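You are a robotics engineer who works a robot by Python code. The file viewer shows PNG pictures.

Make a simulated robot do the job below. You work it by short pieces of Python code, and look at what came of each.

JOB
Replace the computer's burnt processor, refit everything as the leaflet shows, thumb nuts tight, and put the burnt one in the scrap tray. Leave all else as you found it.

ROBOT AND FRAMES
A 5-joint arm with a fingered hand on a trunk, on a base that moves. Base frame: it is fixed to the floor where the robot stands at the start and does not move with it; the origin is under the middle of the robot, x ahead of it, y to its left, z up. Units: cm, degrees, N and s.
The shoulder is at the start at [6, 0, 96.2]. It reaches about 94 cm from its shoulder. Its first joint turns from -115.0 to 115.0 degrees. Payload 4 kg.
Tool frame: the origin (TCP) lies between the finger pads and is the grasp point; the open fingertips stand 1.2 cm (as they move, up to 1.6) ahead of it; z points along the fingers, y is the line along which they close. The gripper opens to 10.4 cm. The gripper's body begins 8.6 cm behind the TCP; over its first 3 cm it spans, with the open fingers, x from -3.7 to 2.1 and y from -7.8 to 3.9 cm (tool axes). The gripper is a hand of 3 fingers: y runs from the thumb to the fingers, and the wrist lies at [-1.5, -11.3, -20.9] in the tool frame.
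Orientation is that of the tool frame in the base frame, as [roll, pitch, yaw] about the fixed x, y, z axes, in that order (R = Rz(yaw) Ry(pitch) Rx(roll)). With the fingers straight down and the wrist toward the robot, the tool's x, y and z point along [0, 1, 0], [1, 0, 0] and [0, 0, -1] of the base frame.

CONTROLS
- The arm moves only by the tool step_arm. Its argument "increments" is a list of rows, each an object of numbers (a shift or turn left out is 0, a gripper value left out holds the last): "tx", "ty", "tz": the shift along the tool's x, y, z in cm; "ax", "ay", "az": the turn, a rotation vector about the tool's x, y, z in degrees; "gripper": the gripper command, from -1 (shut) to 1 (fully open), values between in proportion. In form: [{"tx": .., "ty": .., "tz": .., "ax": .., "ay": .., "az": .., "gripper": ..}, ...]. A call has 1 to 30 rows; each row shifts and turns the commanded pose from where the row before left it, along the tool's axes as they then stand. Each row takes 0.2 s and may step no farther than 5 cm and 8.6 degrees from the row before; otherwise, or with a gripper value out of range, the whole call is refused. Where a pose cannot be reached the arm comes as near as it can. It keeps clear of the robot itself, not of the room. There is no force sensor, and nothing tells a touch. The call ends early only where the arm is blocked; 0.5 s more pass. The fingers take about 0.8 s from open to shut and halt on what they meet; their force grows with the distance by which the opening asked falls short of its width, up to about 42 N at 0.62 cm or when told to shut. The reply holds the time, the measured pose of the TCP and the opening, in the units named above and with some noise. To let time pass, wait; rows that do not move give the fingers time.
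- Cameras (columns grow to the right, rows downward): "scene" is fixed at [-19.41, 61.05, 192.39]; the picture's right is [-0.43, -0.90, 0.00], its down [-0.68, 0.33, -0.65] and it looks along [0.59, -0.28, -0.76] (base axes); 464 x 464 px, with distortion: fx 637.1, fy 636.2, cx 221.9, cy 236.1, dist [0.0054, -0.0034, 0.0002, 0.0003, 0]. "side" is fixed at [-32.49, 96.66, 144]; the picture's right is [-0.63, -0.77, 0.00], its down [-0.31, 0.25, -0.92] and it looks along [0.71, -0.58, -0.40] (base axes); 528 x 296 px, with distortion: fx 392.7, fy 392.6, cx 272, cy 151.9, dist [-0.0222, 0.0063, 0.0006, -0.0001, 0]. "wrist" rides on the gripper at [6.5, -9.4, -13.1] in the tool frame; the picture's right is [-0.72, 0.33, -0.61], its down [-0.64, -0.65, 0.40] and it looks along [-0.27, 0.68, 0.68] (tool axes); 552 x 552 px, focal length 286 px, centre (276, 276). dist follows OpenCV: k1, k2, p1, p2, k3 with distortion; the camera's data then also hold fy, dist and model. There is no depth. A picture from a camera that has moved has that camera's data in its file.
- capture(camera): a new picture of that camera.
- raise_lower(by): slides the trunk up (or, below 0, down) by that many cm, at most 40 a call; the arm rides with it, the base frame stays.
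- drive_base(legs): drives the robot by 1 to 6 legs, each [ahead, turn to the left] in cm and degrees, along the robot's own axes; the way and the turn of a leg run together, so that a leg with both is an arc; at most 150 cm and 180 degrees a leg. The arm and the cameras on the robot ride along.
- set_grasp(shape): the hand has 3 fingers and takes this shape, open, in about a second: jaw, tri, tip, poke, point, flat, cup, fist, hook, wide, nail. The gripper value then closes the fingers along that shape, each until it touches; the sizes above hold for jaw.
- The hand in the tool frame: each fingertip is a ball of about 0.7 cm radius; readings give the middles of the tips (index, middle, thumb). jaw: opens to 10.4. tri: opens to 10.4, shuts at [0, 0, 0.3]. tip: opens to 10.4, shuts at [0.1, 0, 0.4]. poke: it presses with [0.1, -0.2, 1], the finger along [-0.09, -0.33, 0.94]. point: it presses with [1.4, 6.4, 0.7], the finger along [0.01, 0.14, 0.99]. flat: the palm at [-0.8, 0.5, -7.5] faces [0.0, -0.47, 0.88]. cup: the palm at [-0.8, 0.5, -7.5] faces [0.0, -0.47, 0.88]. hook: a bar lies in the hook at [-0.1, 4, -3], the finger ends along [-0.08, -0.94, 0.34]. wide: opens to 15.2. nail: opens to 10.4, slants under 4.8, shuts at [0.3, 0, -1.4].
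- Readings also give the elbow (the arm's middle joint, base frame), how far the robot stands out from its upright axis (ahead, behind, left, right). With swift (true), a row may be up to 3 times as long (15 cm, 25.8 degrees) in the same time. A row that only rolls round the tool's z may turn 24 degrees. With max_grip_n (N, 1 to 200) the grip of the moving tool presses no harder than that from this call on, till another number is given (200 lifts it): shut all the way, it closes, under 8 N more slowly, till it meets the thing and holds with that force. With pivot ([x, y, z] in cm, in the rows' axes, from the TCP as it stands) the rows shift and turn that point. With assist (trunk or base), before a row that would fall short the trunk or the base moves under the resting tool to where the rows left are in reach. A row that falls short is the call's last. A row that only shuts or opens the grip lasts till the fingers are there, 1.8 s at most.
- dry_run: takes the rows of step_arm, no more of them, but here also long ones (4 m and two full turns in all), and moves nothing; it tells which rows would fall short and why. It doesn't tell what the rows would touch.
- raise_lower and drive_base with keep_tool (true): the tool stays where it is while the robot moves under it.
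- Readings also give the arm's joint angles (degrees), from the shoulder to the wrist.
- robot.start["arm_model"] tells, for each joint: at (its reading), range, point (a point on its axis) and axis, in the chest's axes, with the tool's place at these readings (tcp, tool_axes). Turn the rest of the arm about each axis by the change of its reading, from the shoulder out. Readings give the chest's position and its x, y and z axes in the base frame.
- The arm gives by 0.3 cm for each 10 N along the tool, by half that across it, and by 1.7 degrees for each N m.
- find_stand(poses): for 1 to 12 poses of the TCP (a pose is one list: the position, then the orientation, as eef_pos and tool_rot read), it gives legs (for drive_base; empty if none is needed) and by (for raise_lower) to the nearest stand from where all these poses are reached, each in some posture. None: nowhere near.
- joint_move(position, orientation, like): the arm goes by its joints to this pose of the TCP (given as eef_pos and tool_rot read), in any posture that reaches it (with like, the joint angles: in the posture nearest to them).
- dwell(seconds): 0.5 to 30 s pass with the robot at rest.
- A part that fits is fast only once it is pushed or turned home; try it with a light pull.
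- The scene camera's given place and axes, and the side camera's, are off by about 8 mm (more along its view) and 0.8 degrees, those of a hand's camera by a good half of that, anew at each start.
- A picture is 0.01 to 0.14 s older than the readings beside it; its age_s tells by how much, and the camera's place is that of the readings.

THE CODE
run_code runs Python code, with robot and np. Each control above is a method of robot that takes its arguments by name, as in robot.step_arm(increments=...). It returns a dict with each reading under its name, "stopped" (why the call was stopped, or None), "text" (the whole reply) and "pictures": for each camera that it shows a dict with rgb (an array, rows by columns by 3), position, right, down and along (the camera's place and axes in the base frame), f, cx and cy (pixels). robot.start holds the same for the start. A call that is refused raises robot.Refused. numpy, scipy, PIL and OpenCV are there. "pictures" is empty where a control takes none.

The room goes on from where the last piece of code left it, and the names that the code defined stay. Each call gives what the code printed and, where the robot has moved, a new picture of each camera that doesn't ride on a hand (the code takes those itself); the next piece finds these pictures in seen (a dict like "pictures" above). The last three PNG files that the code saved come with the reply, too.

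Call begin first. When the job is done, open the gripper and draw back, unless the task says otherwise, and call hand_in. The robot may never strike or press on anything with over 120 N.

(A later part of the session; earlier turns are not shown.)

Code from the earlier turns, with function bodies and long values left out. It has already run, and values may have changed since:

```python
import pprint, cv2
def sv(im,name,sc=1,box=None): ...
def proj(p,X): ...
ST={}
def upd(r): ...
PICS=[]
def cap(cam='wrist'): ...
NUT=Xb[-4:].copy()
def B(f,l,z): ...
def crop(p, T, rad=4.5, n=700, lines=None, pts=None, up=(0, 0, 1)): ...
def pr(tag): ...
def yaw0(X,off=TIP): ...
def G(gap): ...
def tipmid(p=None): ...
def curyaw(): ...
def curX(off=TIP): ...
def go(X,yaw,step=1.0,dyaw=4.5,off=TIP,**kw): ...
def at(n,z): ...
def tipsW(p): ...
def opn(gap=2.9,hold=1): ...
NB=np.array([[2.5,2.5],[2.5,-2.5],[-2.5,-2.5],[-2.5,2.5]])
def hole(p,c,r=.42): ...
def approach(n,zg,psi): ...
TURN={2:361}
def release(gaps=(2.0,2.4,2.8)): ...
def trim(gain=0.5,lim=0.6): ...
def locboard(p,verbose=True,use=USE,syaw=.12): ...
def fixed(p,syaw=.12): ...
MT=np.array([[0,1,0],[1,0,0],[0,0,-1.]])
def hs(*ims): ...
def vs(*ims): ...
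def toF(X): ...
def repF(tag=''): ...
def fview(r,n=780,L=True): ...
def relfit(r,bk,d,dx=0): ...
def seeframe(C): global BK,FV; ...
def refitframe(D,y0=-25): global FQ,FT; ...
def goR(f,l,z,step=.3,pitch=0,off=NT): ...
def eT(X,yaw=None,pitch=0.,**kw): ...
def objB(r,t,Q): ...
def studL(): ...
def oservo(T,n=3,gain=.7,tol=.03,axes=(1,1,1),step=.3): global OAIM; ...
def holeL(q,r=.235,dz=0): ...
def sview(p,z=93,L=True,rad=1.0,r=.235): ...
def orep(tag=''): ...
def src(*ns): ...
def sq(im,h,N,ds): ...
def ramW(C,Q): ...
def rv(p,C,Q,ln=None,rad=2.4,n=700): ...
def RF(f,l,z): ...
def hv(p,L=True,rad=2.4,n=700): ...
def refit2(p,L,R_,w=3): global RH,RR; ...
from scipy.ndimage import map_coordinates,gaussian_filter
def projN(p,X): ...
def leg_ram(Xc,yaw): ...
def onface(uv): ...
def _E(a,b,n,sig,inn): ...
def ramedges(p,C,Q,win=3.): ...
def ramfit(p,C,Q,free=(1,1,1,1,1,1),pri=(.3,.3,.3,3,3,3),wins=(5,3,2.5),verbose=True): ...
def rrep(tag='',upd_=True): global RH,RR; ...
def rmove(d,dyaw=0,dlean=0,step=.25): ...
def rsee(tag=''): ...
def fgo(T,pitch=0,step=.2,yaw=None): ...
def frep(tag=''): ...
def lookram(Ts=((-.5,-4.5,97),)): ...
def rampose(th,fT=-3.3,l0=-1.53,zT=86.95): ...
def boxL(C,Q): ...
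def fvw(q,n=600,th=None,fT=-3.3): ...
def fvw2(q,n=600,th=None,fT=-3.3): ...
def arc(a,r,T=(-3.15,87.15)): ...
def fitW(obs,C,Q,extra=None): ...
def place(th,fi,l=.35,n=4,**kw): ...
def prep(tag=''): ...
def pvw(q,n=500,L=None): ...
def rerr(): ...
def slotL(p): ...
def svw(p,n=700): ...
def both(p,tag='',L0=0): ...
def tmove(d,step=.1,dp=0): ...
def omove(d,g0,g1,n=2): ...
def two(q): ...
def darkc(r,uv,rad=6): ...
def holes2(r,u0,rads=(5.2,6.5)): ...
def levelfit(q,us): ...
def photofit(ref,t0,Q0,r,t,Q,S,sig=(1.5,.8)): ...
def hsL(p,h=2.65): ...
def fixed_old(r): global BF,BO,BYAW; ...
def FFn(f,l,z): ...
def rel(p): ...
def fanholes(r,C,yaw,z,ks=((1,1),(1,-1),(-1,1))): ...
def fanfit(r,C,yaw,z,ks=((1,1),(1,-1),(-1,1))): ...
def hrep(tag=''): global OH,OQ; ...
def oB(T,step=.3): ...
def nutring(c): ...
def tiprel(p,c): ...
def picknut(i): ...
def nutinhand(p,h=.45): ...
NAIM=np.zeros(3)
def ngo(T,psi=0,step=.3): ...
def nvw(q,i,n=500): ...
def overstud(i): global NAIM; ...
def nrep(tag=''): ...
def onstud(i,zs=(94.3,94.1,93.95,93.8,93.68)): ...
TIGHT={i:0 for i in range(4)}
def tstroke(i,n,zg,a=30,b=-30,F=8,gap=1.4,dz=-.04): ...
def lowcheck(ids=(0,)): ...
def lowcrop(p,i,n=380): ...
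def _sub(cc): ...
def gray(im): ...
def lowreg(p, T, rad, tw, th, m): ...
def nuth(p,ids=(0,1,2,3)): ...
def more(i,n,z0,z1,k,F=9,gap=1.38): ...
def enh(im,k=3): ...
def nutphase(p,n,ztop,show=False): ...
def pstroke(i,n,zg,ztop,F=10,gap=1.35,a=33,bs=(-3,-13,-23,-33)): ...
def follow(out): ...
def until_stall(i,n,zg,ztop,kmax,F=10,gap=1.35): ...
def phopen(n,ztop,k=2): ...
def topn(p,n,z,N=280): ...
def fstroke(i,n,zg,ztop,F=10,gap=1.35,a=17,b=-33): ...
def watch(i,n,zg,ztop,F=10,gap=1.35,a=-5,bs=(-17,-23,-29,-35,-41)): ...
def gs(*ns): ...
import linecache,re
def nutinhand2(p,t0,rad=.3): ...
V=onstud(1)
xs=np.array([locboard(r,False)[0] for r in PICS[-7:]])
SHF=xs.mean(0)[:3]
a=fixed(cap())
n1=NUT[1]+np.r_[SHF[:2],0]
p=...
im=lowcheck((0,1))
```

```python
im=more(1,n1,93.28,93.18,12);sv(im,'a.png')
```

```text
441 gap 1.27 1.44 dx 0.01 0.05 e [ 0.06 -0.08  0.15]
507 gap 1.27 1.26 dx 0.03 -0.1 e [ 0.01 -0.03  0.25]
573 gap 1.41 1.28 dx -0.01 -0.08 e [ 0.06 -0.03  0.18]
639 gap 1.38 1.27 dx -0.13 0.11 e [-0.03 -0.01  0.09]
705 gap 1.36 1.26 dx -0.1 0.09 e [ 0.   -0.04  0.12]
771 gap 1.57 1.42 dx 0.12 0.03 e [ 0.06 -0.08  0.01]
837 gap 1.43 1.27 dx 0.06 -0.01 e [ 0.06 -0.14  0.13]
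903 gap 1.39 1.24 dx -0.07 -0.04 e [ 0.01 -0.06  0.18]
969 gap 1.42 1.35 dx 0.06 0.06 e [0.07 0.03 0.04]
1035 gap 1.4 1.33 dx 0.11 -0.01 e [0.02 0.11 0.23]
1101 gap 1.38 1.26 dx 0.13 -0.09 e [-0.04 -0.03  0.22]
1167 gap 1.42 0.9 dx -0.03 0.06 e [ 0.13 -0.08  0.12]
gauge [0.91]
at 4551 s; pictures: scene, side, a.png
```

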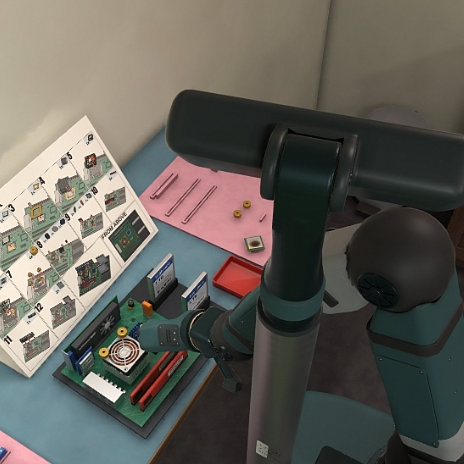

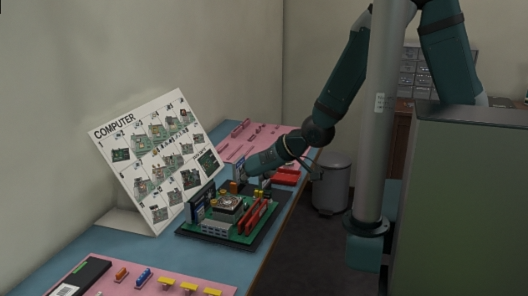

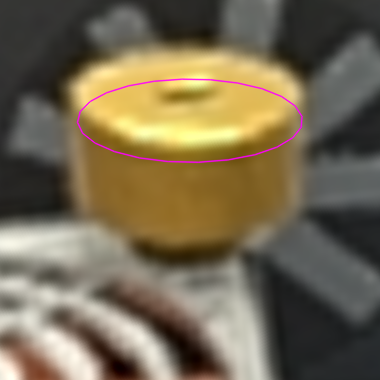

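```python
im=more(1,n1,93.15,93.05,12);sv(im,'a.png')
```

```text
1233 gap 1.43 1.15 dx 0.0 0.16 e [ 0.05 -0.23  0.  ]
1299 gap 1.49 1.3 dx 0.0 -0.06 e [ 0.02  0.   -0.01]
1365 gap 1.38 1.3 dx -0.11 -0.02 e [ 0.13 -0.01  0.15]
1431 gap 1.2 1.11 dx 0.02 0.14 e [-0.04 -0.    0.08]
1497 gap 1.36 1.47 dx -0.07 -0.12 e [ 0.06 -0.    0.09]
1563 gap 1.39 1.39 dx 0.01 0.01 e [0.09 0.05 0.27]
1629 gap 1.26 1.32 dx 0.09 0.08 e [ 0.   -0.12  0.15]
1695 gap 1.3 1.4 dx -0.04 -0.08 e [-0.01 -0.07  0.19]
1761 gap 1.45 1.36 dx -0.04 -0.23 e [ 0.03 -0.08  0.07]
1827 gap 1.21 1.32 dx 0.0 -0.04 e [ 0.05 -0.01  0.14]
1893 gap 1.34 1.5 dx 0.01 -0.12 e [-0.01  0.02  0.17]
1959 gap 1.3 1.23 dx -0.01 0.1 e [ 0.   -0.03  0.09]
gauge [0.84]
at 4679 s; pictures: scene, side, a.png
```

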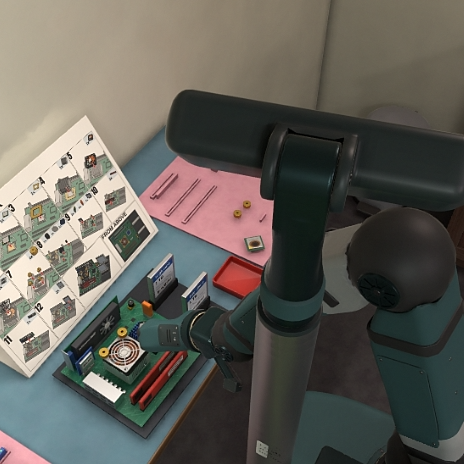

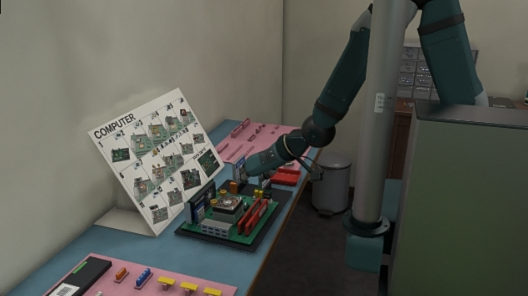

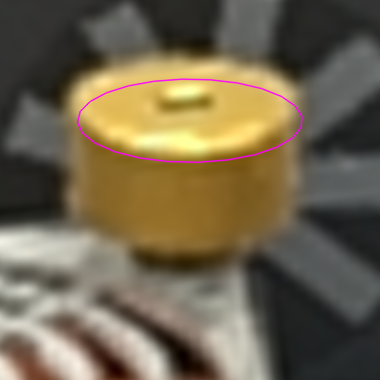

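```python
go(B(-2.5,-5,100),yaw0(NUT[2]),step=1.5);approach(n1,93.05,33)
for k in range(4): tstroke(1,n1,93.05,33,-33,F=9,gap=1.38,dz=-.02)
for a in (17,10,17,10,17,10): ph,p=fstroke(1,n1,93.03,93.48,F=10,gap=1.35,a=a)
im=lowcheck((0,1));print(nuth(lowcheck.p,(0,1)));sv(hs(crop(p,n1,1.8,im.shape[0]),im),'a.png')
```

```text
2025 gap 1.36 0.82 dx 0.08 0.1 e [ 0.01 -0.03  0.14]
2091 gap 1.36 0.98 dx 0.01 0.11 e [ 0.04 -0.03  0.13]
2157 gap 1.3 0.94 dx -0.06 0.16 e [-0.01 -0.03  0.23]
2223 gap 1.32 0.94 dx -0.04 0.09 e [0.03 0.01 0.1 ]
2273 b -33 phase 24.8 0.008 gap0 1.2 dx0 0.01 [(0.17, 1.14), (0.16, 1.12)]
2316 b -33 phase 18.3 0.013 gap0 1.28 dx0 -0.01 [(0.13, 1.3), (0.13, 1.3)]
2366 b -33 phase 7.2 0.009 gap0 1.3 dx0 0.06 [(0.08, 1.29), (0.08, 1.29)]
2409 b -33 phase 0.5 0.011 gap0 1.05 dx0 -0.09 [(-0.04, 1.22), (0.12, 0.83)]
2459 b -33 phase 22.8 0.01 gap0 1.0 dx0 0.07 [(-0.11, 1.05), (0.1, 1.11)]
2502 b -33 phase 12.4 0.009 gap0 1.0 dx0 0.08 [(-0.03, 1.12), (-0.03, 1.22)]
[0.78 0.81]
at 4788 s; pictures: scene, side, a.png
```

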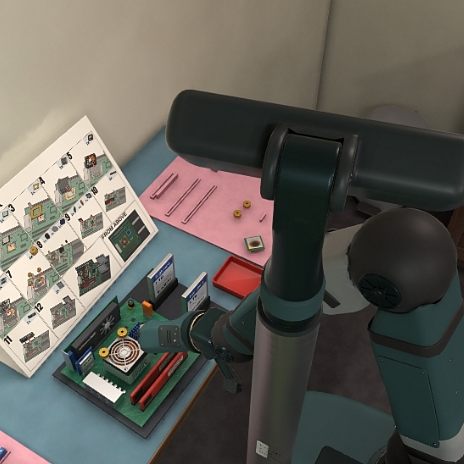

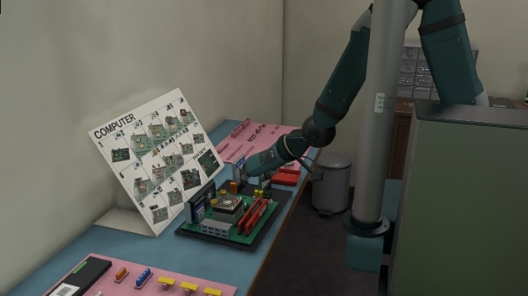

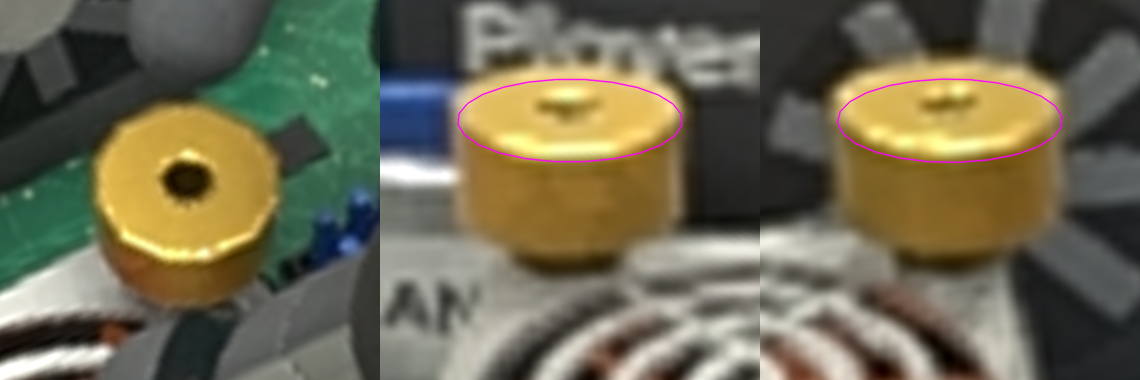

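```python
def snug(i,n,zg,ztop,F,gap,As,need=3,tol=2.5):
    last=None;c=0
    for a in As:
        ph,p=fstroke(i,n,zg,ztop,F=F,gap=gap,a=a)
        if last is not None:
            d=(ph-last+15)%30-15;c=c+1 if abs(d)<tol else 0
        last=ph
        if c>=need: print('stalled');return True,p
    return False,p
go(B(-2.5,-5,100),yaw0(NUT[2]),step=1.5);approach(n1,93.0,17)
ok,p=snug(1,n1,93.0,93.45,11,1.35,(20,17,20,17,20,17,20,17,20,17),need=2)
```

```text
2555 b -33 phase 25.1 0.012 gap0 1.17 dx0 0.1 [(0.12, 1.12), (0.18, 1.28)]
2605 b -33 phase 24.6 0.009 gap0 0.92 dx0 0.06 [(0.01, 1.35), (0.09, 1.27)]
2658 b -33 phase 22.9 0.009 gap0 1.0 dx0 0.09 [(-0.07, 1.2), (0.1, 1.31)]
stalled
at 4824 s; pictures: scene, side
```

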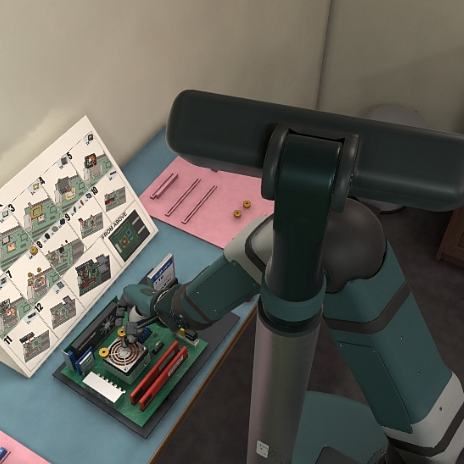

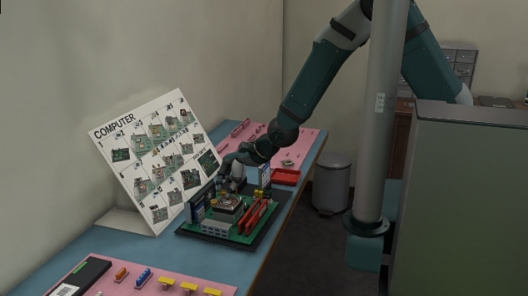

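```python
ok,p=snug(1,n1,93.0,93.45,16,1.3,(10,0,12,-10,8,-15,12,-5,10,-12),need=3,tol=2.2)
print(locboard(cap(),False))
```

```text
2701 b -33 phase 18.1 0.01 gap0 1.15 dx0 0.09 [(0.19, 1.16), (0.17, 1.28)]
2734 b -33 phase 11.8 0.009 gap0 1.29 dx0 0.04 [(0.33, 1.2), (0.29, 0.79)]
2779 b -33 phase 25.8 0.007 gap0 1.27 dx0 0.14 [(0.23, 1.36), (-0.09, 1.19)]
2802 b -33 phase 25.6 0.008 gap0 1.38 dx0 0.11 [(0.02, 1.38), (-0.13, 1.38)]
2843 b -33 phase 11.7 0.008 gap0 1.11 dx0 -0.04 [(0.32, 0.99), (-0.29, 0.79)]
2861 b -33 phase 25.4 0.012 gap0 1.19 dx0 0.11 [(0.08, 1.32), (0.2, 0.7)]
2906 b -33 phase 2.5 0.013 gap0 1.27 dx0 0.15 [(0.03, 1.16), (0.09, 1.4)]
2934 b -33 phase 0.5 0.009 gap0 1.22 dx0 0.1 [(0.18, 0.82), (-0.19, 0.95)]
2977 b -33 phase 23.4 0.011 gap0 1.13 dx0 0.08 [(0.05, 1.25), (-0.26, 0.89)]
2998 b -33 phase 10.7 0.007 gap0 1.31 dx0 0.01 [(0.31, 1.24), (0.47, 0.5)]
(array([0.01, 0.04, 0.06, 0.06]), 7)
at 4908 s; pictures: scene, side
```

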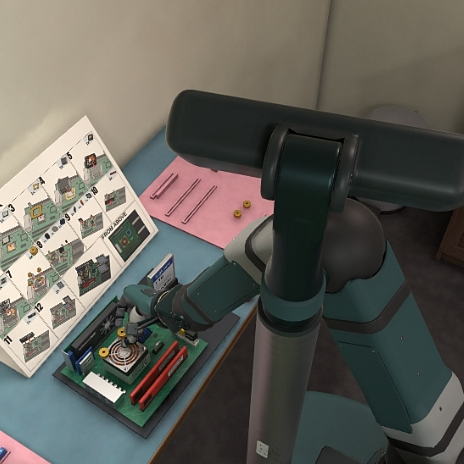

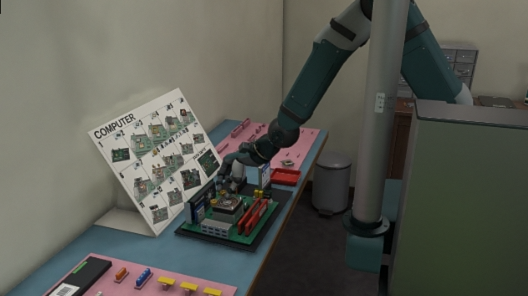

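```python
im=lowcheck((0,1));print(nuth(lowcheck.p,(0,1)))
for k in range(3):
    upd(robot.dwell(seconds=.5));q=cap();print(nuth(q,(0,1)),locboard(q,False))
sv(hs(crop(p,n1,1.8,im.shape[0]),im),'a.png')
```

```text
[0.78 0.8 ]
[0.78 0.8 ] (array([0.03, 0.16, 0.03, 0.07]), 7)
[0.78 0.8 ] (array([0.03, 0.16, 0.03, 0.06]), 7)
[0.78 0.8 ] (array([0.02, 0.15, 0.03, 0.07]), 7)
at 4917 s; pictures: scene, side, a.png
```

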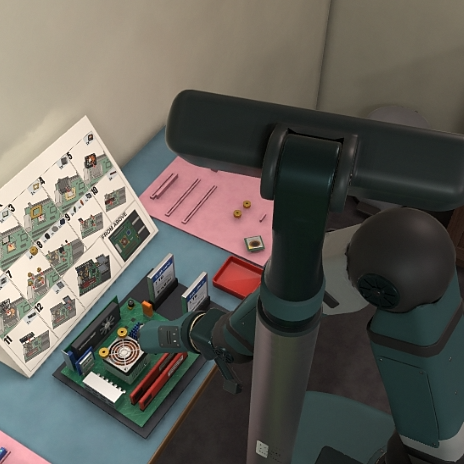

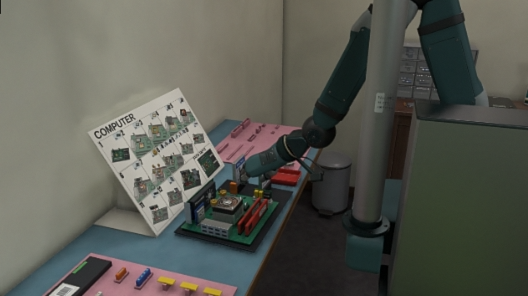

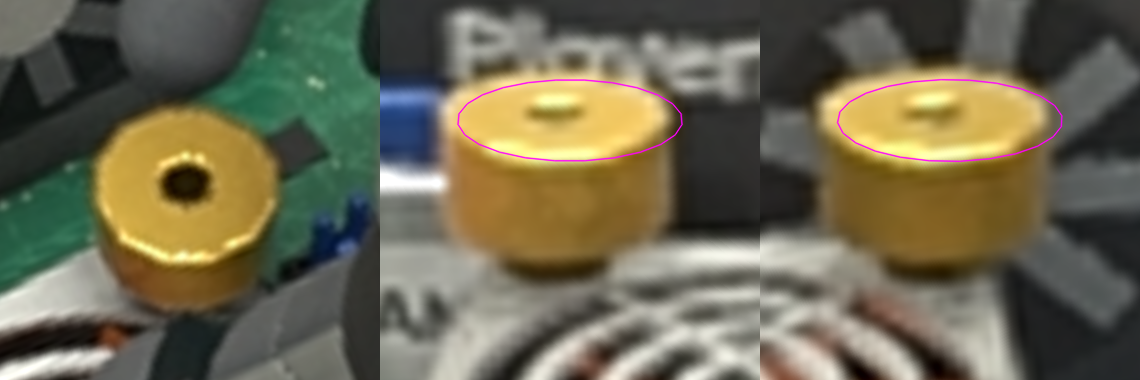

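```python
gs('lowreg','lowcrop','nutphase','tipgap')
for j in (92,169):
    try: print(j,nuth(fixed_old(PICS[j]) if False else PICS[j],(0,1,2,3)))
    except Exception as e: print(e)
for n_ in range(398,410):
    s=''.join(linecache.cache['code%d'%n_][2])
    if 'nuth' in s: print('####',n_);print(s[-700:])
```

```text
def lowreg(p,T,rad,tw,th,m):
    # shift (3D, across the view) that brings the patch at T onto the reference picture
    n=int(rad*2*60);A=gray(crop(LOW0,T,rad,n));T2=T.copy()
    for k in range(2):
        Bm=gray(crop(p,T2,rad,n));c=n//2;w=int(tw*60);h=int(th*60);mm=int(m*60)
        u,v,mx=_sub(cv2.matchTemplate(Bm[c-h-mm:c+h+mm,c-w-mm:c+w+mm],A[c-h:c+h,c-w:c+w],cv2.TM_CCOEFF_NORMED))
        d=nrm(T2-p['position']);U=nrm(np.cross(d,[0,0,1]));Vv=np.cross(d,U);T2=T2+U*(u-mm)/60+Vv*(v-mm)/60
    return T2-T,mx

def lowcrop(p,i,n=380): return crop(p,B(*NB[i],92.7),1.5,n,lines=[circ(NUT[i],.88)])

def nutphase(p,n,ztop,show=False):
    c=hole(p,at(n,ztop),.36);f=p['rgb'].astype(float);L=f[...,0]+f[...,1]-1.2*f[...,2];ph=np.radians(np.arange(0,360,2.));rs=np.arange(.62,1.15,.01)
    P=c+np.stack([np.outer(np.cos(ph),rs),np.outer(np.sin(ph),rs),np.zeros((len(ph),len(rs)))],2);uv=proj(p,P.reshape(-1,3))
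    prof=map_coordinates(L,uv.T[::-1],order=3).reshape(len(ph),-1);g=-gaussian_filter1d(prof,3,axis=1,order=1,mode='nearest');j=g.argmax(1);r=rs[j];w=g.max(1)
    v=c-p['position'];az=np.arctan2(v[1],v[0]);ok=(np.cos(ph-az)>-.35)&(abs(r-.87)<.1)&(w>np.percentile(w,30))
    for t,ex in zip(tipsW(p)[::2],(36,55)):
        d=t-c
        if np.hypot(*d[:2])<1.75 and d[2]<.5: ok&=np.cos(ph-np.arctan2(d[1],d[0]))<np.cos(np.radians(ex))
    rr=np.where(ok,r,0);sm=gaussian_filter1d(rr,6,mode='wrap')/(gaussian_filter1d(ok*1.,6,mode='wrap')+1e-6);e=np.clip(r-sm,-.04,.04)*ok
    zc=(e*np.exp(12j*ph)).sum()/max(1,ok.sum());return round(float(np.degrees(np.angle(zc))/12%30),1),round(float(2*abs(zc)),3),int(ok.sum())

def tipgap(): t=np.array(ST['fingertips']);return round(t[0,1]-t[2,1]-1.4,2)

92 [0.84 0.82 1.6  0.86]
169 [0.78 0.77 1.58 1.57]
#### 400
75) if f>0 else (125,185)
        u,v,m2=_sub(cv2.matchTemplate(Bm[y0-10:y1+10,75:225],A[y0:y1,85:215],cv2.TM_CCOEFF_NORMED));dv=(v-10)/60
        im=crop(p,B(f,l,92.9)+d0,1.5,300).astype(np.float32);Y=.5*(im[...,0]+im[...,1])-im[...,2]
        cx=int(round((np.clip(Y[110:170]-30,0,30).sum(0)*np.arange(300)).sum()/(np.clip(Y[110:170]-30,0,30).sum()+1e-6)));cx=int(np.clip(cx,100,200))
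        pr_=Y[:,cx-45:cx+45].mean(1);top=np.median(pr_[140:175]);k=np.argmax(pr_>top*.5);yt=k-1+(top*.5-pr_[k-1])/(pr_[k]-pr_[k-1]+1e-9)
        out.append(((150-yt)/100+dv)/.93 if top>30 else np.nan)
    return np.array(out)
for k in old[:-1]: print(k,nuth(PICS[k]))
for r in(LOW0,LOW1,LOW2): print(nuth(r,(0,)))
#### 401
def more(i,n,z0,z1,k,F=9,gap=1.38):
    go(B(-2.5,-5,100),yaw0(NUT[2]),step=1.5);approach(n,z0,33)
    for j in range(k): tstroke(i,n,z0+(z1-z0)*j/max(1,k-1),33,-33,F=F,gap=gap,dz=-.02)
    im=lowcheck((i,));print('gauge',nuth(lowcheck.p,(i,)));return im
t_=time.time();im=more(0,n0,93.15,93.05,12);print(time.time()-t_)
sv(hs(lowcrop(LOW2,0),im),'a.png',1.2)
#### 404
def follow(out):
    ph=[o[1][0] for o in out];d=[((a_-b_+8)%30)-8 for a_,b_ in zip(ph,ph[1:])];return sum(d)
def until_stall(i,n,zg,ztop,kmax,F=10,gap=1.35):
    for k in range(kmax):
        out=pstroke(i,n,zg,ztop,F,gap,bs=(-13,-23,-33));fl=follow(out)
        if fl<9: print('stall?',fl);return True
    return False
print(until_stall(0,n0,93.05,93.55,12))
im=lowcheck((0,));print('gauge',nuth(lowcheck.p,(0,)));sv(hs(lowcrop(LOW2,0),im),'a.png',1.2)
at 4917 s; pictures: none, as the robot has not moved
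```

```python
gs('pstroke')
go(B(-2.5,-5,100),yaw0(NUT[2]),step=1.5);approach(n1,93.0,-33)
print(phopen(n1,93.45,3)[:2])
for a in (-23,-23,-20,-15,-23,-15):
    ph,p=fstroke(1,n1,93.0,93.45,F=16,gap=1.3,a=a)
```

```text
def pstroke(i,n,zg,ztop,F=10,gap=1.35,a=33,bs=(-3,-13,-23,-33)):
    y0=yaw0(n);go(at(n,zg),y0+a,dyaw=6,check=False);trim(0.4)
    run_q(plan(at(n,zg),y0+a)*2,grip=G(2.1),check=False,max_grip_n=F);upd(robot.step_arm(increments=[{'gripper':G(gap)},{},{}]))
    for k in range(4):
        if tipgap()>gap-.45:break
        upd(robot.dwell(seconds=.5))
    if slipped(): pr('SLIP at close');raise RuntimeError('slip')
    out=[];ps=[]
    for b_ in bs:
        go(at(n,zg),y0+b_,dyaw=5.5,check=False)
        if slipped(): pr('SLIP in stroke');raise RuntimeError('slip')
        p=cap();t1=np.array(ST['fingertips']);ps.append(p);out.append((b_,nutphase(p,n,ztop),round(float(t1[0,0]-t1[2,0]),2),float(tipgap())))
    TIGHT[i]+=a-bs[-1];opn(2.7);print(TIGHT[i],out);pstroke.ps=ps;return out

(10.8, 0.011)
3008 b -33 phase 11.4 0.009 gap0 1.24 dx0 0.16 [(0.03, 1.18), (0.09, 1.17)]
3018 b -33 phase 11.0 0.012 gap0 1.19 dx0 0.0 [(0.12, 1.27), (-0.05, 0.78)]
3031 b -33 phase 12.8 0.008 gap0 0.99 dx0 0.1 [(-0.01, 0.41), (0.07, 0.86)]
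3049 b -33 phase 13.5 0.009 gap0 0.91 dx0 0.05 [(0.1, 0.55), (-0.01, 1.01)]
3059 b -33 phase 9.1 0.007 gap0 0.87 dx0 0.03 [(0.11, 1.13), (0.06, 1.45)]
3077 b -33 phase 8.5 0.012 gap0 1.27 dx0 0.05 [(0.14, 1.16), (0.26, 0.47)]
at 4966 s; pictures: scene, side
```

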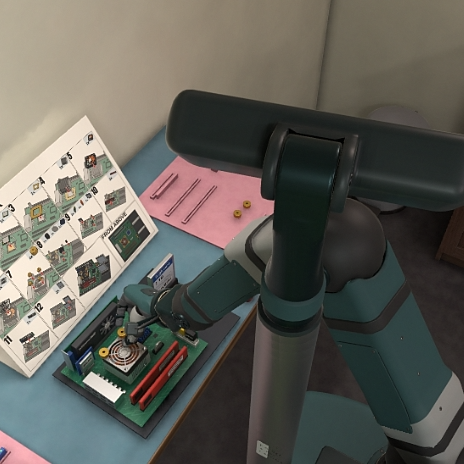

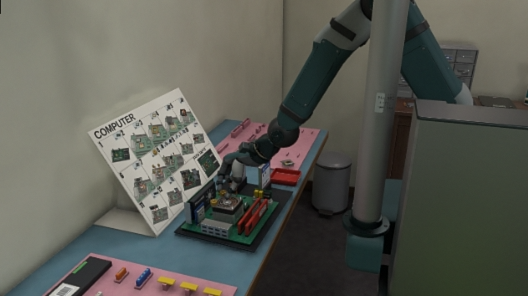

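```python
ok,p=snug(1,n1,92.97,93.45,16,1.3,(12,2,17,7,12,0,17,5),need=3,tol=2.5)
print(locboard(cap(),False))
sv(hs(*[crop(r,n1,2.4,420,pts=tipsW(r)[::2]) for r in PICS[-5:-1]]),'a.png')
```

```text
3122 b -33 phase 6.5 0.01 gap0 1.14 dx0 0.08 [(-0.06, 0.95), (0.08, 0.64)]
3157 b -33 phase 10.6 0.008 gap0 1.26 dx0 -0.03 [(0.03, 0.82), (0.11, 1.41)]
3207 b -33 phase 21.9 0.012 gap0 1.56 dx0 0.02 [(0.02, 1.56), (0.02, 1.56)]
3247 b -33 phase 14.0 0.008 gap0 1.01 dx0 -0.08 [(-0.02, 0.88), (0.05, 1.57)]
3292 b -33 phase 2.9 0.011 gap0 1.24 dx0 0.15 [(-0.02, 1.25), (0.04, 0.96)]
3325 b -33 phase 24.8 0.01 gap0 1.4 dx0 -0.01 [(0.25, 1.3), (0.2, 0.72)]
SLIP in stroke 1.54 1.06 [0.24, 1.18, 0.32] [-0.35, -1.28, 0.21] 5031.0
Traceback (most recent call last):
  File "code433", line 1, in <module>
    ok,p=snug(1,n1,92.97,93.45,16,1.3,(12,2,17,7,12,0,17,5),need=3,tol=2.5)
         ~~~~^^^^^^^^^^^^^^^^^^^^^^^^^^^^^^^^^^^^^^^^^^^^^^^^^^^^^^^^^^^^^^
  File "code428", line 4, in snug
    ph,p=fstroke(i,n,zg,ztop,F=F,gap=gap,a=a)
         ~~~~~~~^^^^^^^^^^^^^^^^^^^^^^^^^^^^^
  File "code406", line 11, in fstroke
    if slipped(): pr('SLIP in stroke');opn(2.7);raise RuntimeError('slip')
                                                ^^^^^^^^^^^^^^^^^^^^^^^^^^
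RuntimeError: slip
at 5033 s; pictures: scene, side
```

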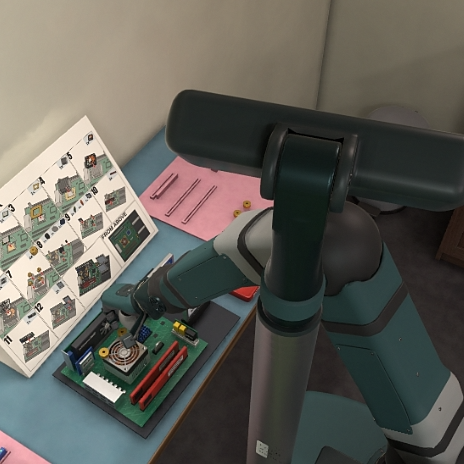

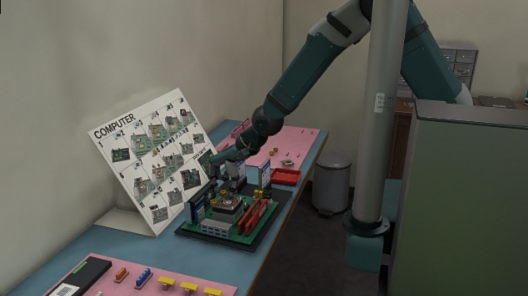

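```python
upd(robot.dwell(seconds=.5));p=cap();pr('now');print(locboard(p,False),tiprel(p,n1),curyaw()-yaw0(n1),hole(p,at(n1,93.45),.36)-n1)
sv(hs(crop(p,n1,4,700,pts=tipsW(p)),cv2.resize(p['rgb'],(700,700))),'a.png')
```

```text
now 2.86 2.92 [0.06, 2.18, 0.44] [-0.03, -2.14, 0.34] 5033.0
(array([-0.03,  0.04,  0.13,  0.01]), 9) [[2.13, 0.09, -0.37], [-2.19, -0.01, -0.29]] -7.999999999973575 [-0.05  0.05  0.15]
at 5033 s; pictures: scene, side, a.png
```

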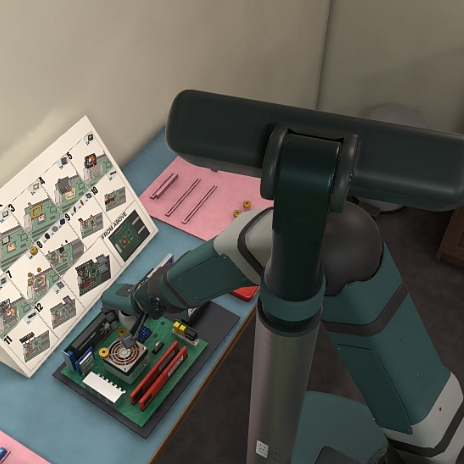

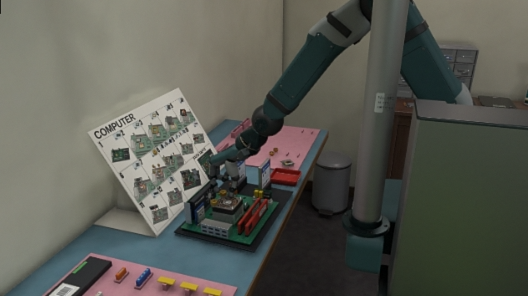

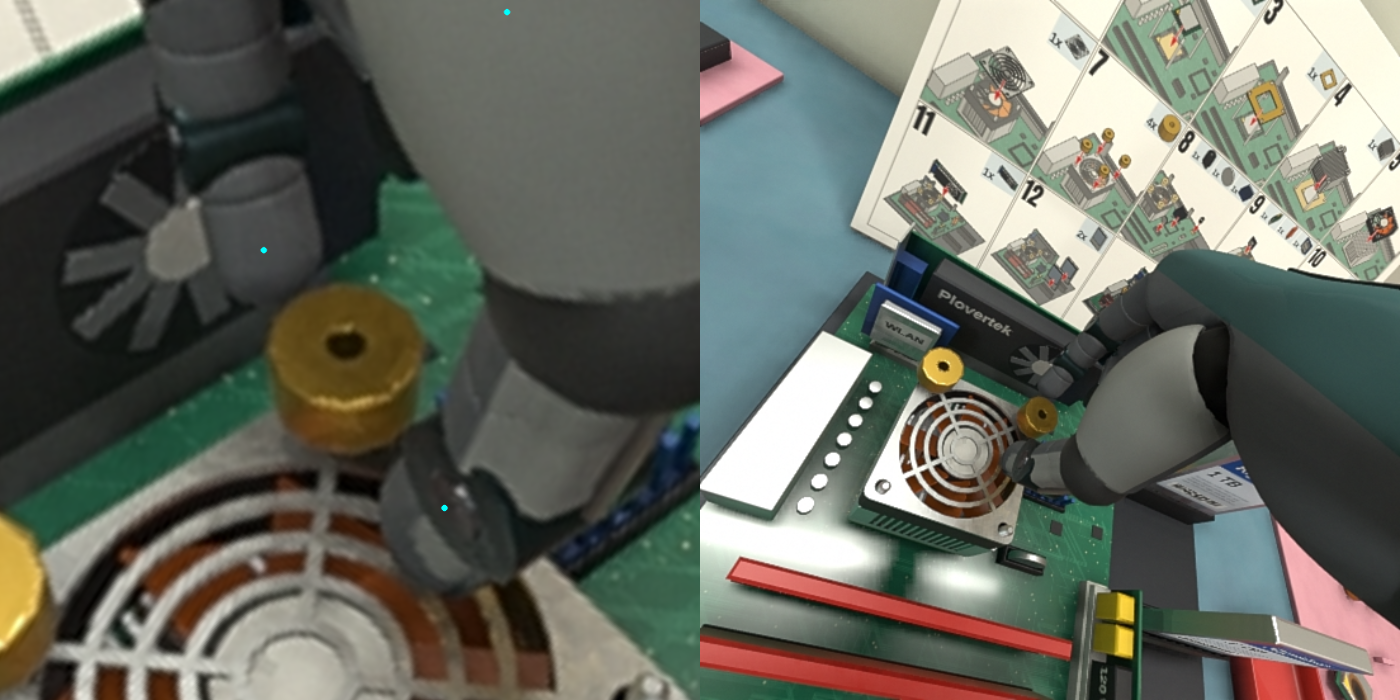

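```python
def nuttop(p,n,ztop,N=160,rad=1.0):
    c=hole(p,at(n,ztop),.36);xs=np.linspace(-rad,rad,N);XX,YY=np.meshgrid(xs,-xs)
    uv=proj(p,c+np.c_[XX.ravel(),YY.ravel(),0*XX.ravel()]);f=p['rgb'].astype(float);L=f[...,0]+f[...,1]
    return map_coordinates(L,uv.T[::-1],order=3).reshape(N,N)
def enh(T,k=.06):
    N=T.shape[0];xs=np.linspace(-1,1,N);RR=np.hypot(*np.meshgrid(xs,xs));m=(RR>.36)&(RR<.72);v=np.median(T[m])
    return np.dstack([np.clip((T/v-1)/k*127+128,0,255).astype(np.uint8)]*3)
ps=[cap() for k in range(8)]
T0=np.mean([nuttop(r,n1,93.45) for r in ps],0)
# earlier pictures with open fingers at psi -33
idx=[j for j in range(len(PICS)-120,len(PICS)-9) if 'tool' in PICS[j]]
print(len(idx));print(PICS[-1].keys())
sv(hs(enh(T0,.15),enh(nuttop(ps[0],n1,93.45),.15),enh(nuttop(PICS[-12],n1,93.45)),enh(nuttop(PICS[-13],n1,93.45)),enh(nuttop(PICS[-15],n1,93.45))),'a.png',2)
```

```text
111
dict_keys(['position', 'right', 'down', 'along', 'f', 'cx', 'cy', 'age_s', 'rgb', 'eef', 'tips', 'q', 'raw', 'cmd', 'tool'])
at 5033 s; pictures: a.png
```

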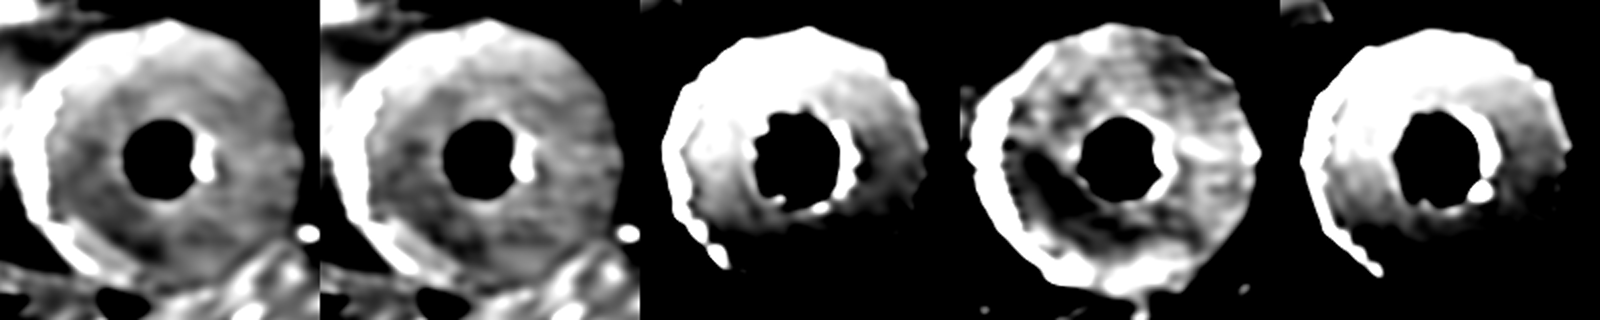

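```python
def psiof(p,n):
    R=p['tool'][1];M=R@MT;return None
print(PICS[-1]['cmd'] if not isinstance(PICS[-1]['cmd'],np.ndarray) else PICS[-1]['cmd'].shape);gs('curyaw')
L_=[]
for j in range(len(PICS)-150,len(PICS)-7):
    r=PICS[j];m=tipmid(r)
    if np.linalg.norm(m-at(n1,93.1))<.6:
        t=tipsW(r);d=t[0]-t[2];ps_=(np.degrees(np.arctan2(d[1],d[0]))-yaw0(n1)+180)%360-180
        if ps_>-27: L_.append((j,round(ps_),round(np.linalg.norm(d),1)))
print(L_)
ims=[]
for j,ps_,g in L_[-36:]:
    im=enh(nuttop(PICS[j],n1,93.45),.16).copy();cv2.putText(im,'%d %d'%(j,ps_),(2,12),0,.45,(255,0,0),1);ims.append(im)
while len(ims)%9: ims.append(0*ims[0])
sv(vs(*[hs(*ims[k:k+9]) for k in range(0,len(ims),9)]),'a.png',1.2)
```

```text
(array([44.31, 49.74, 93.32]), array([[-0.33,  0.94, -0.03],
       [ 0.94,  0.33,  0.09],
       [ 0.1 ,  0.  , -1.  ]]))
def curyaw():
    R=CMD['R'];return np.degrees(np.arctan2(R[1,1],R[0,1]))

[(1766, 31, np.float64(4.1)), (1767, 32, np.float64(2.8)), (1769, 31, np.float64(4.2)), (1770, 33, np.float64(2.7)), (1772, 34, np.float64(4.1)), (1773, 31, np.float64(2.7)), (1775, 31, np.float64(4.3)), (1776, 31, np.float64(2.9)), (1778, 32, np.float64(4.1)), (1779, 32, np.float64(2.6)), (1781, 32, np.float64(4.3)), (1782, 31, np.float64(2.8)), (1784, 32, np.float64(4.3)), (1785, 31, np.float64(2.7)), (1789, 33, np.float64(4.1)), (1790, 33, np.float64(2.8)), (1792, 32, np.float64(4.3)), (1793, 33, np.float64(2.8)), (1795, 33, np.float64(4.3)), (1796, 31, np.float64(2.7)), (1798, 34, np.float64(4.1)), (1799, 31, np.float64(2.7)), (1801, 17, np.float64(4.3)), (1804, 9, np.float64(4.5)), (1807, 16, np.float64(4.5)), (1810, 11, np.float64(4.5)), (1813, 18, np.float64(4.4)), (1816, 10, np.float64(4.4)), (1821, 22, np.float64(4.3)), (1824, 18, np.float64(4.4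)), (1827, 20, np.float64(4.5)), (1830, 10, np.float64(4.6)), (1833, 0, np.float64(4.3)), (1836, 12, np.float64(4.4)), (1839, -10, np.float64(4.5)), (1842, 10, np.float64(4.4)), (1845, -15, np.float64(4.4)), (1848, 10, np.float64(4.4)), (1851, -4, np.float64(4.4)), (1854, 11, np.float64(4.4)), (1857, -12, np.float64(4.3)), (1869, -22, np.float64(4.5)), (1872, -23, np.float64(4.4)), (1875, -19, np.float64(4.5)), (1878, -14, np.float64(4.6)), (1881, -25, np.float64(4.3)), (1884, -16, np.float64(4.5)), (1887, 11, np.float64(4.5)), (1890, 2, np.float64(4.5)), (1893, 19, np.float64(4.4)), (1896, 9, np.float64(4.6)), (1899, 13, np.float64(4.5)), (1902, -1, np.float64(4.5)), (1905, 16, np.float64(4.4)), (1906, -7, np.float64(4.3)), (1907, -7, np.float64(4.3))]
at 5033 s; pictures: a.png
```

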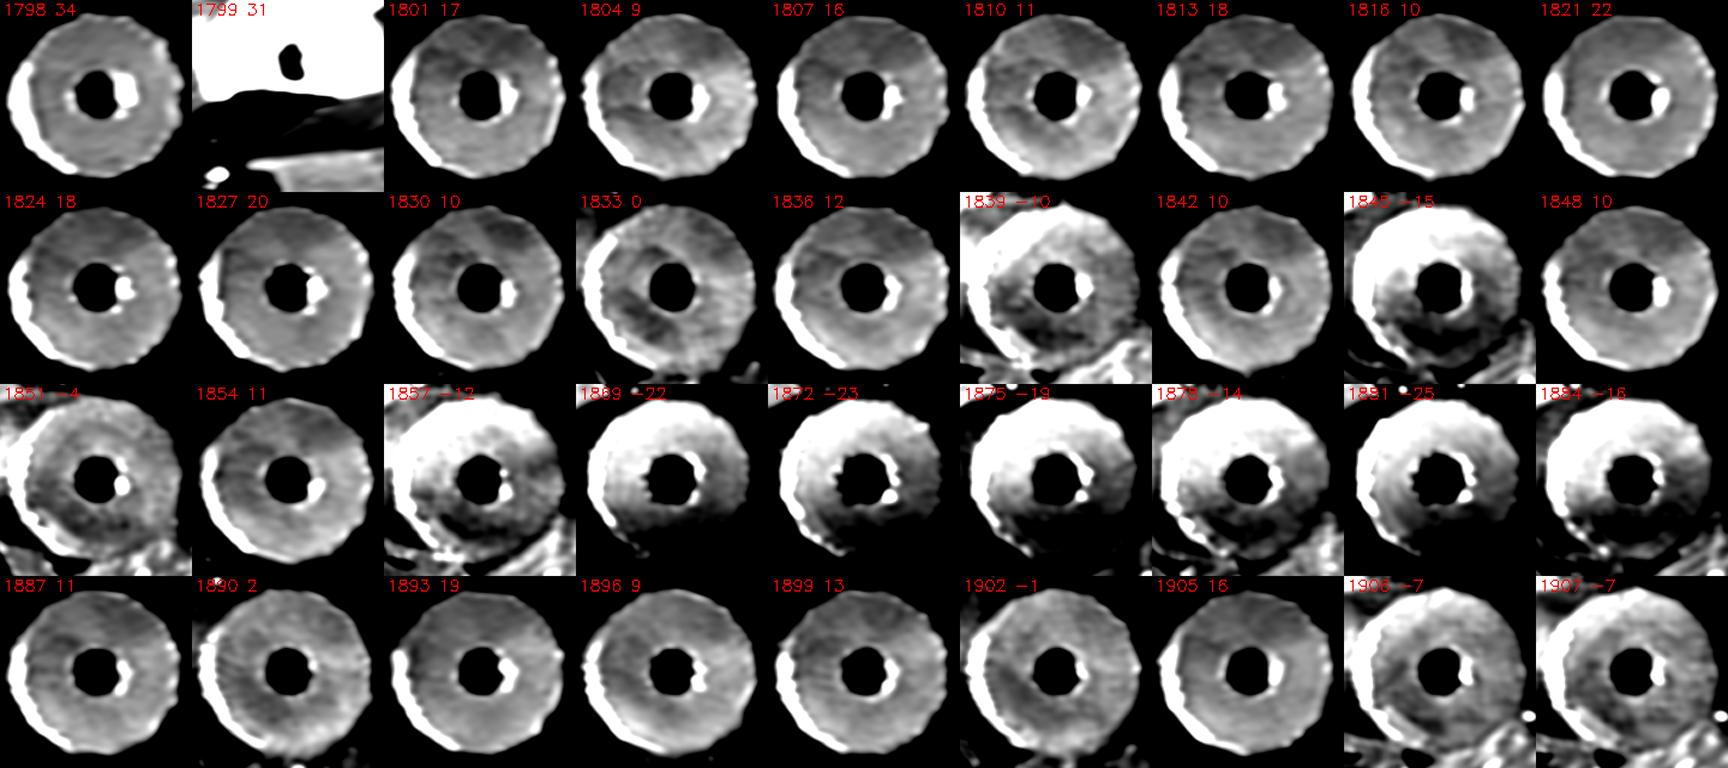

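```python
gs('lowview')
im=lowcheck((0,1))
def dither(ids=(0,1),N=12,seed=0):
    rs=np.random.RandomState(seed);out=[];ps=[];cur=np.zeros(3)
    for k in range(N):
        tgt=rs.uniform(-.35,.35,3) if k<N-1 else np.zeros(3);d=tgt-cur;cur=tgt
        upd(robot.step_arm(increments=[{'tx':float(d[0]),'ty':float(d[1]),'tz':float(d[2])},{}]));p=cap();ps.append(p);out.append(nuth(p,ids))
    out=np.array(out);dither.ps=ps;dither.out=out;print('gauge mean',np.round(np.nanmean(out,0),3).tolist(),'se',np.round(np.nanstd(out,0)/np.sqrt(N),3).tolist());return out
o=dither();print(o.T)
```

```text
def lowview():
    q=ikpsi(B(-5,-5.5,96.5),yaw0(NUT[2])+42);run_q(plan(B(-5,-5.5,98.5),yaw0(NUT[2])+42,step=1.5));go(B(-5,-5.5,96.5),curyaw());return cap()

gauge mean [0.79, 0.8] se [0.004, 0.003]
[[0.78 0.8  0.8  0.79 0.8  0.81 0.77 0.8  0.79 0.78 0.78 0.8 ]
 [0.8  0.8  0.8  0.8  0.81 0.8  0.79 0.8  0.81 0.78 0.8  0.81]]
at 5049 s; pictures: scene, side
```

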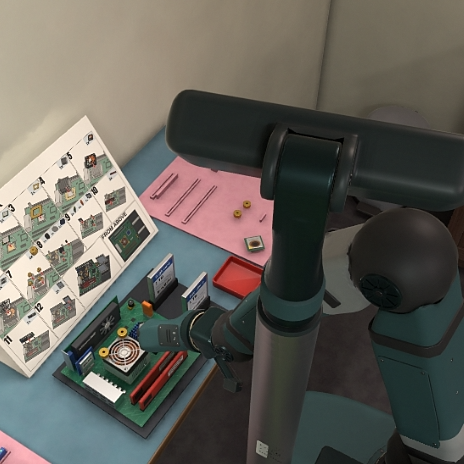

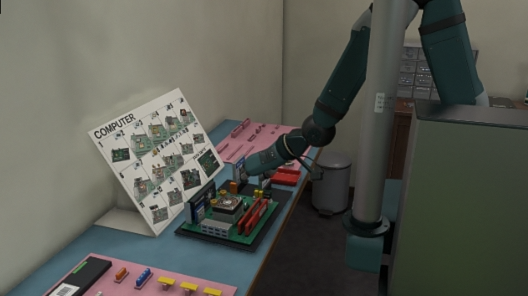

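```python
print(TURN)
lowidx=[j for j,r in enumerate(PICS) if 'tool' in r and np.linalg.norm(np.array(r['position'])-np.array(lowcheck.p['position']))<3 and np.array(r['along'])@np.array(lowcheck.p['along'])>.99];print(lowidx)
def lowal(p,n=840,rad=6):
    d0,mx=lowreg(p,B(0,0,91.85),4,1.6,.75,1.6);return crop(p,B(0,0,91.85)+d0,rad,n)[int(n*.24):int(n*.72)]
js=[92,169]+[j for j in lowidx if j>1670][:1]+[lowidx[-1]]
sv(vs(hs(lowal(PICS[js[0]]),lowal(PICS[js[1]])),hs(lowal(PICS[js[2]]),lowal(PICS[js[3]]))),'a.png')
```

```text
{2: 1753, 0: 2508, 1: 1188, 3: 1782}
[92, 118, 141, 169, 202, 236, 237, 311, 360, 406, 1464, 1465, 1487, 1488, 1522, 1523, 1560, 1561, 1580, 1581, 1688, 1689, 1711, 1712, 1749, 1750, 1787, 1788, 1819, 1820, 1861, 1862, 1863, 1864, 1865, 1915, 1916, 1917, 1918, 1919, 1920, 1921, 1922, 1923, 1924, 1925, 1926, 1927, 1928]
at 5049 s; pictures: a.png
```

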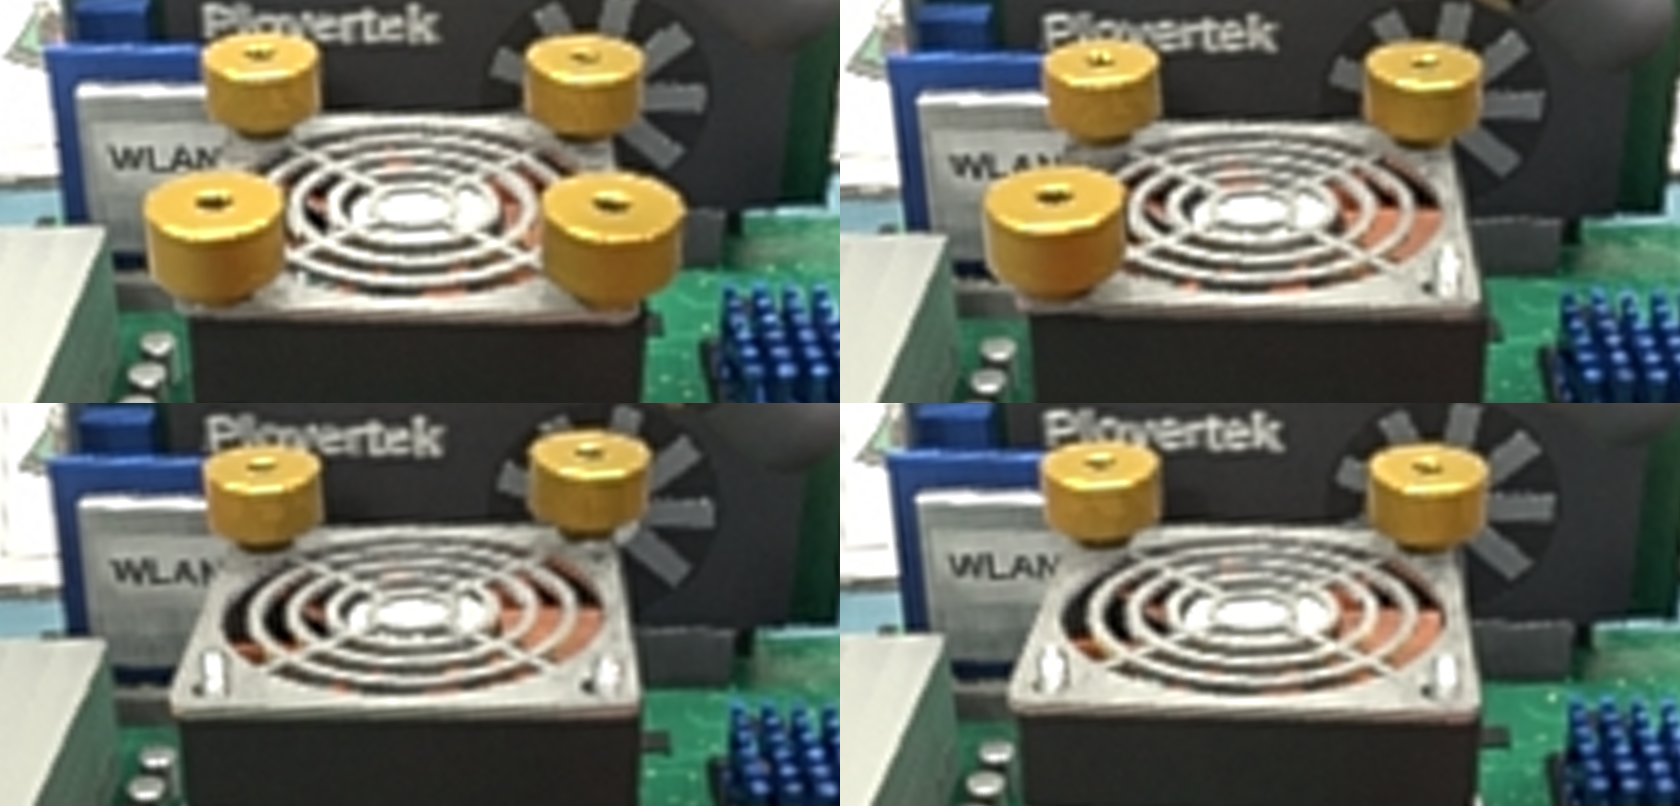

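```python
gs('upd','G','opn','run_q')
go(B(-2.5,-5,100),yaw0(NUT[2]),step=1.5);approach(n1,93.0,5);trim(.4)
def rd(k=5,dt=.5):
    o=[]
    for j in range(k):
        r=robot.dwell(seconds=dt);upd(r);t=np.array(ST['fingertips']);o.append((r.get('gripper_opening',r.get('opening')),'fingertips' in r,t[0].round(2).tolist(),t[2].round(2).tolist()))
    for x in o:print(x)
    return r
upd(robot.step_arm(increments=[{'gripper':G(2.1)},{}],max_grip_n=16));upd(robot.step_arm(increments=[{'gripper':G(1.3)},{},{}]));r=rd(5);print(r['text'])
go(at(n1,93.0),yaw0(n1)-15,dyaw=3,check=False);r=rd(5);opn(2.9,2)
```

```text
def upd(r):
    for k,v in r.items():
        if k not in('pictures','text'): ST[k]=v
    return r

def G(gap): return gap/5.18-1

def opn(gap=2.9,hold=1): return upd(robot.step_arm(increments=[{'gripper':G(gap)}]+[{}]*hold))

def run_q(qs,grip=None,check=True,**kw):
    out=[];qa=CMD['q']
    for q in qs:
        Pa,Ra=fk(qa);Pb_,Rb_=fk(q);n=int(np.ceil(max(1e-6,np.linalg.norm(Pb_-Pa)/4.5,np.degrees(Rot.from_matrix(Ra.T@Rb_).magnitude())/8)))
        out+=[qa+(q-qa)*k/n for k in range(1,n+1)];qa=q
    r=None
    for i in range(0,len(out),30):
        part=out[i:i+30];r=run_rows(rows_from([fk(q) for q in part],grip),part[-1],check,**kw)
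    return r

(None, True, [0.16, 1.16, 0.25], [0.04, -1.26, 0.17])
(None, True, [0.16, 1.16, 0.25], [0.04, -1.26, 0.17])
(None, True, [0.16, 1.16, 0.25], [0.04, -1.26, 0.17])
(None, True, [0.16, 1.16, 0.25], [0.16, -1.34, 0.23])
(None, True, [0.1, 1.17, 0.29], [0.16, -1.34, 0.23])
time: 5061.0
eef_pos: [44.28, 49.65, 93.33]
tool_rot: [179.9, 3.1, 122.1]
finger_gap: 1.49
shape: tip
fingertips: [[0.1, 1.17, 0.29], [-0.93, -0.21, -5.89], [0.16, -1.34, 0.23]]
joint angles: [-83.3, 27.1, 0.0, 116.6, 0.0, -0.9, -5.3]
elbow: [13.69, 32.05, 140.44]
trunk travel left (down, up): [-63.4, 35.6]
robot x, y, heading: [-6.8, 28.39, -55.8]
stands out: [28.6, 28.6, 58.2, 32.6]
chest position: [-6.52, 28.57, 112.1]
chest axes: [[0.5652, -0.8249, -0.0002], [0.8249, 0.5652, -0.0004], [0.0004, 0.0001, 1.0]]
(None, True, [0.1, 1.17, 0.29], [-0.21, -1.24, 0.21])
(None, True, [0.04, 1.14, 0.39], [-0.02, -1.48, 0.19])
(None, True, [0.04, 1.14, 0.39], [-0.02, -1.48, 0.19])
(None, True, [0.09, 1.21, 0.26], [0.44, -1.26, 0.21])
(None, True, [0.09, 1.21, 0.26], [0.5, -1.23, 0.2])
at 5067 s; pictures: scene, side
```

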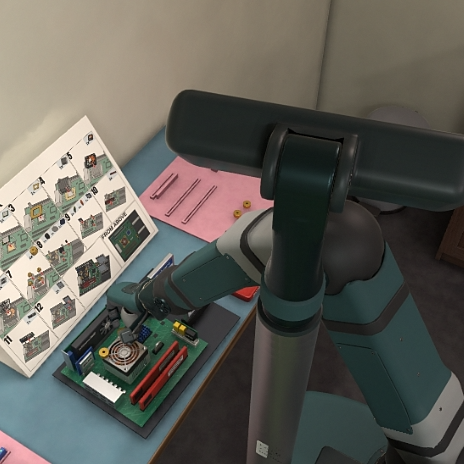

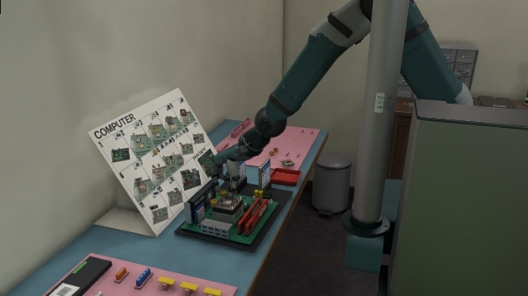

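```python
go(at(curX(),95.7),curyaw(),step=.6);go(B(-2.5,-2.5,101),yaw0(n1),step=1.5)
Z={}
for sh in ('tip','tri','jaw'):
    if sh!='tip': upd(robot.set_grasp(shape=sh))
    for g in (2.9,1.5):
        opn(g,5);upd(robot.dwell(seconds=.5));print(sh,g,ST['finger_gap'],ST['fingertips']);Z[sh,g]=cap()
sv(vs(*[hs(*[crop(Z[sh,g],Z[sh,g]['tool'][0]+[0,0,2],5,420,pts=tipsW(Z[sh,g])) for sh in ('tip','tri','jaw')]) for g in (2.9,1.5)]),'a.png')
```

```text
tip 2.9 2.87 [[0.02, 2.06, 0.29], [-0.75, -0.31, -4.83], [0.05, -2.31, 0.36]]
tip 1.5 1.38 [[0.1, 1.36, 0.43], [-0.93, -0.33, -4.74], [0.04, -1.52, 0.29]]
tri 2.9 2.75 [[0.82, 2.13, 0.32], [-0.92, 2.12, 0.45], [0.02, -2.15, 0.25]]
tri 1.5 1.19 [[0.89, 1.34, 0.37], [-0.86, 1.49, 0.42], [-0.04, -1.49, 0.25]]
jaw 2.9 2.89 [[0.62, 2.06, 0.37], [-1.07, 2.16, 0.4], [0.01, -2.28, 0.29]]
jaw 1.5 1.34 [[0.59, 1.54, 0.42], [-1.12, 1.43, 0.43], [0.02, -1.62, 0.26]]
at 5088 s; pictures: scene, side, a.png
```

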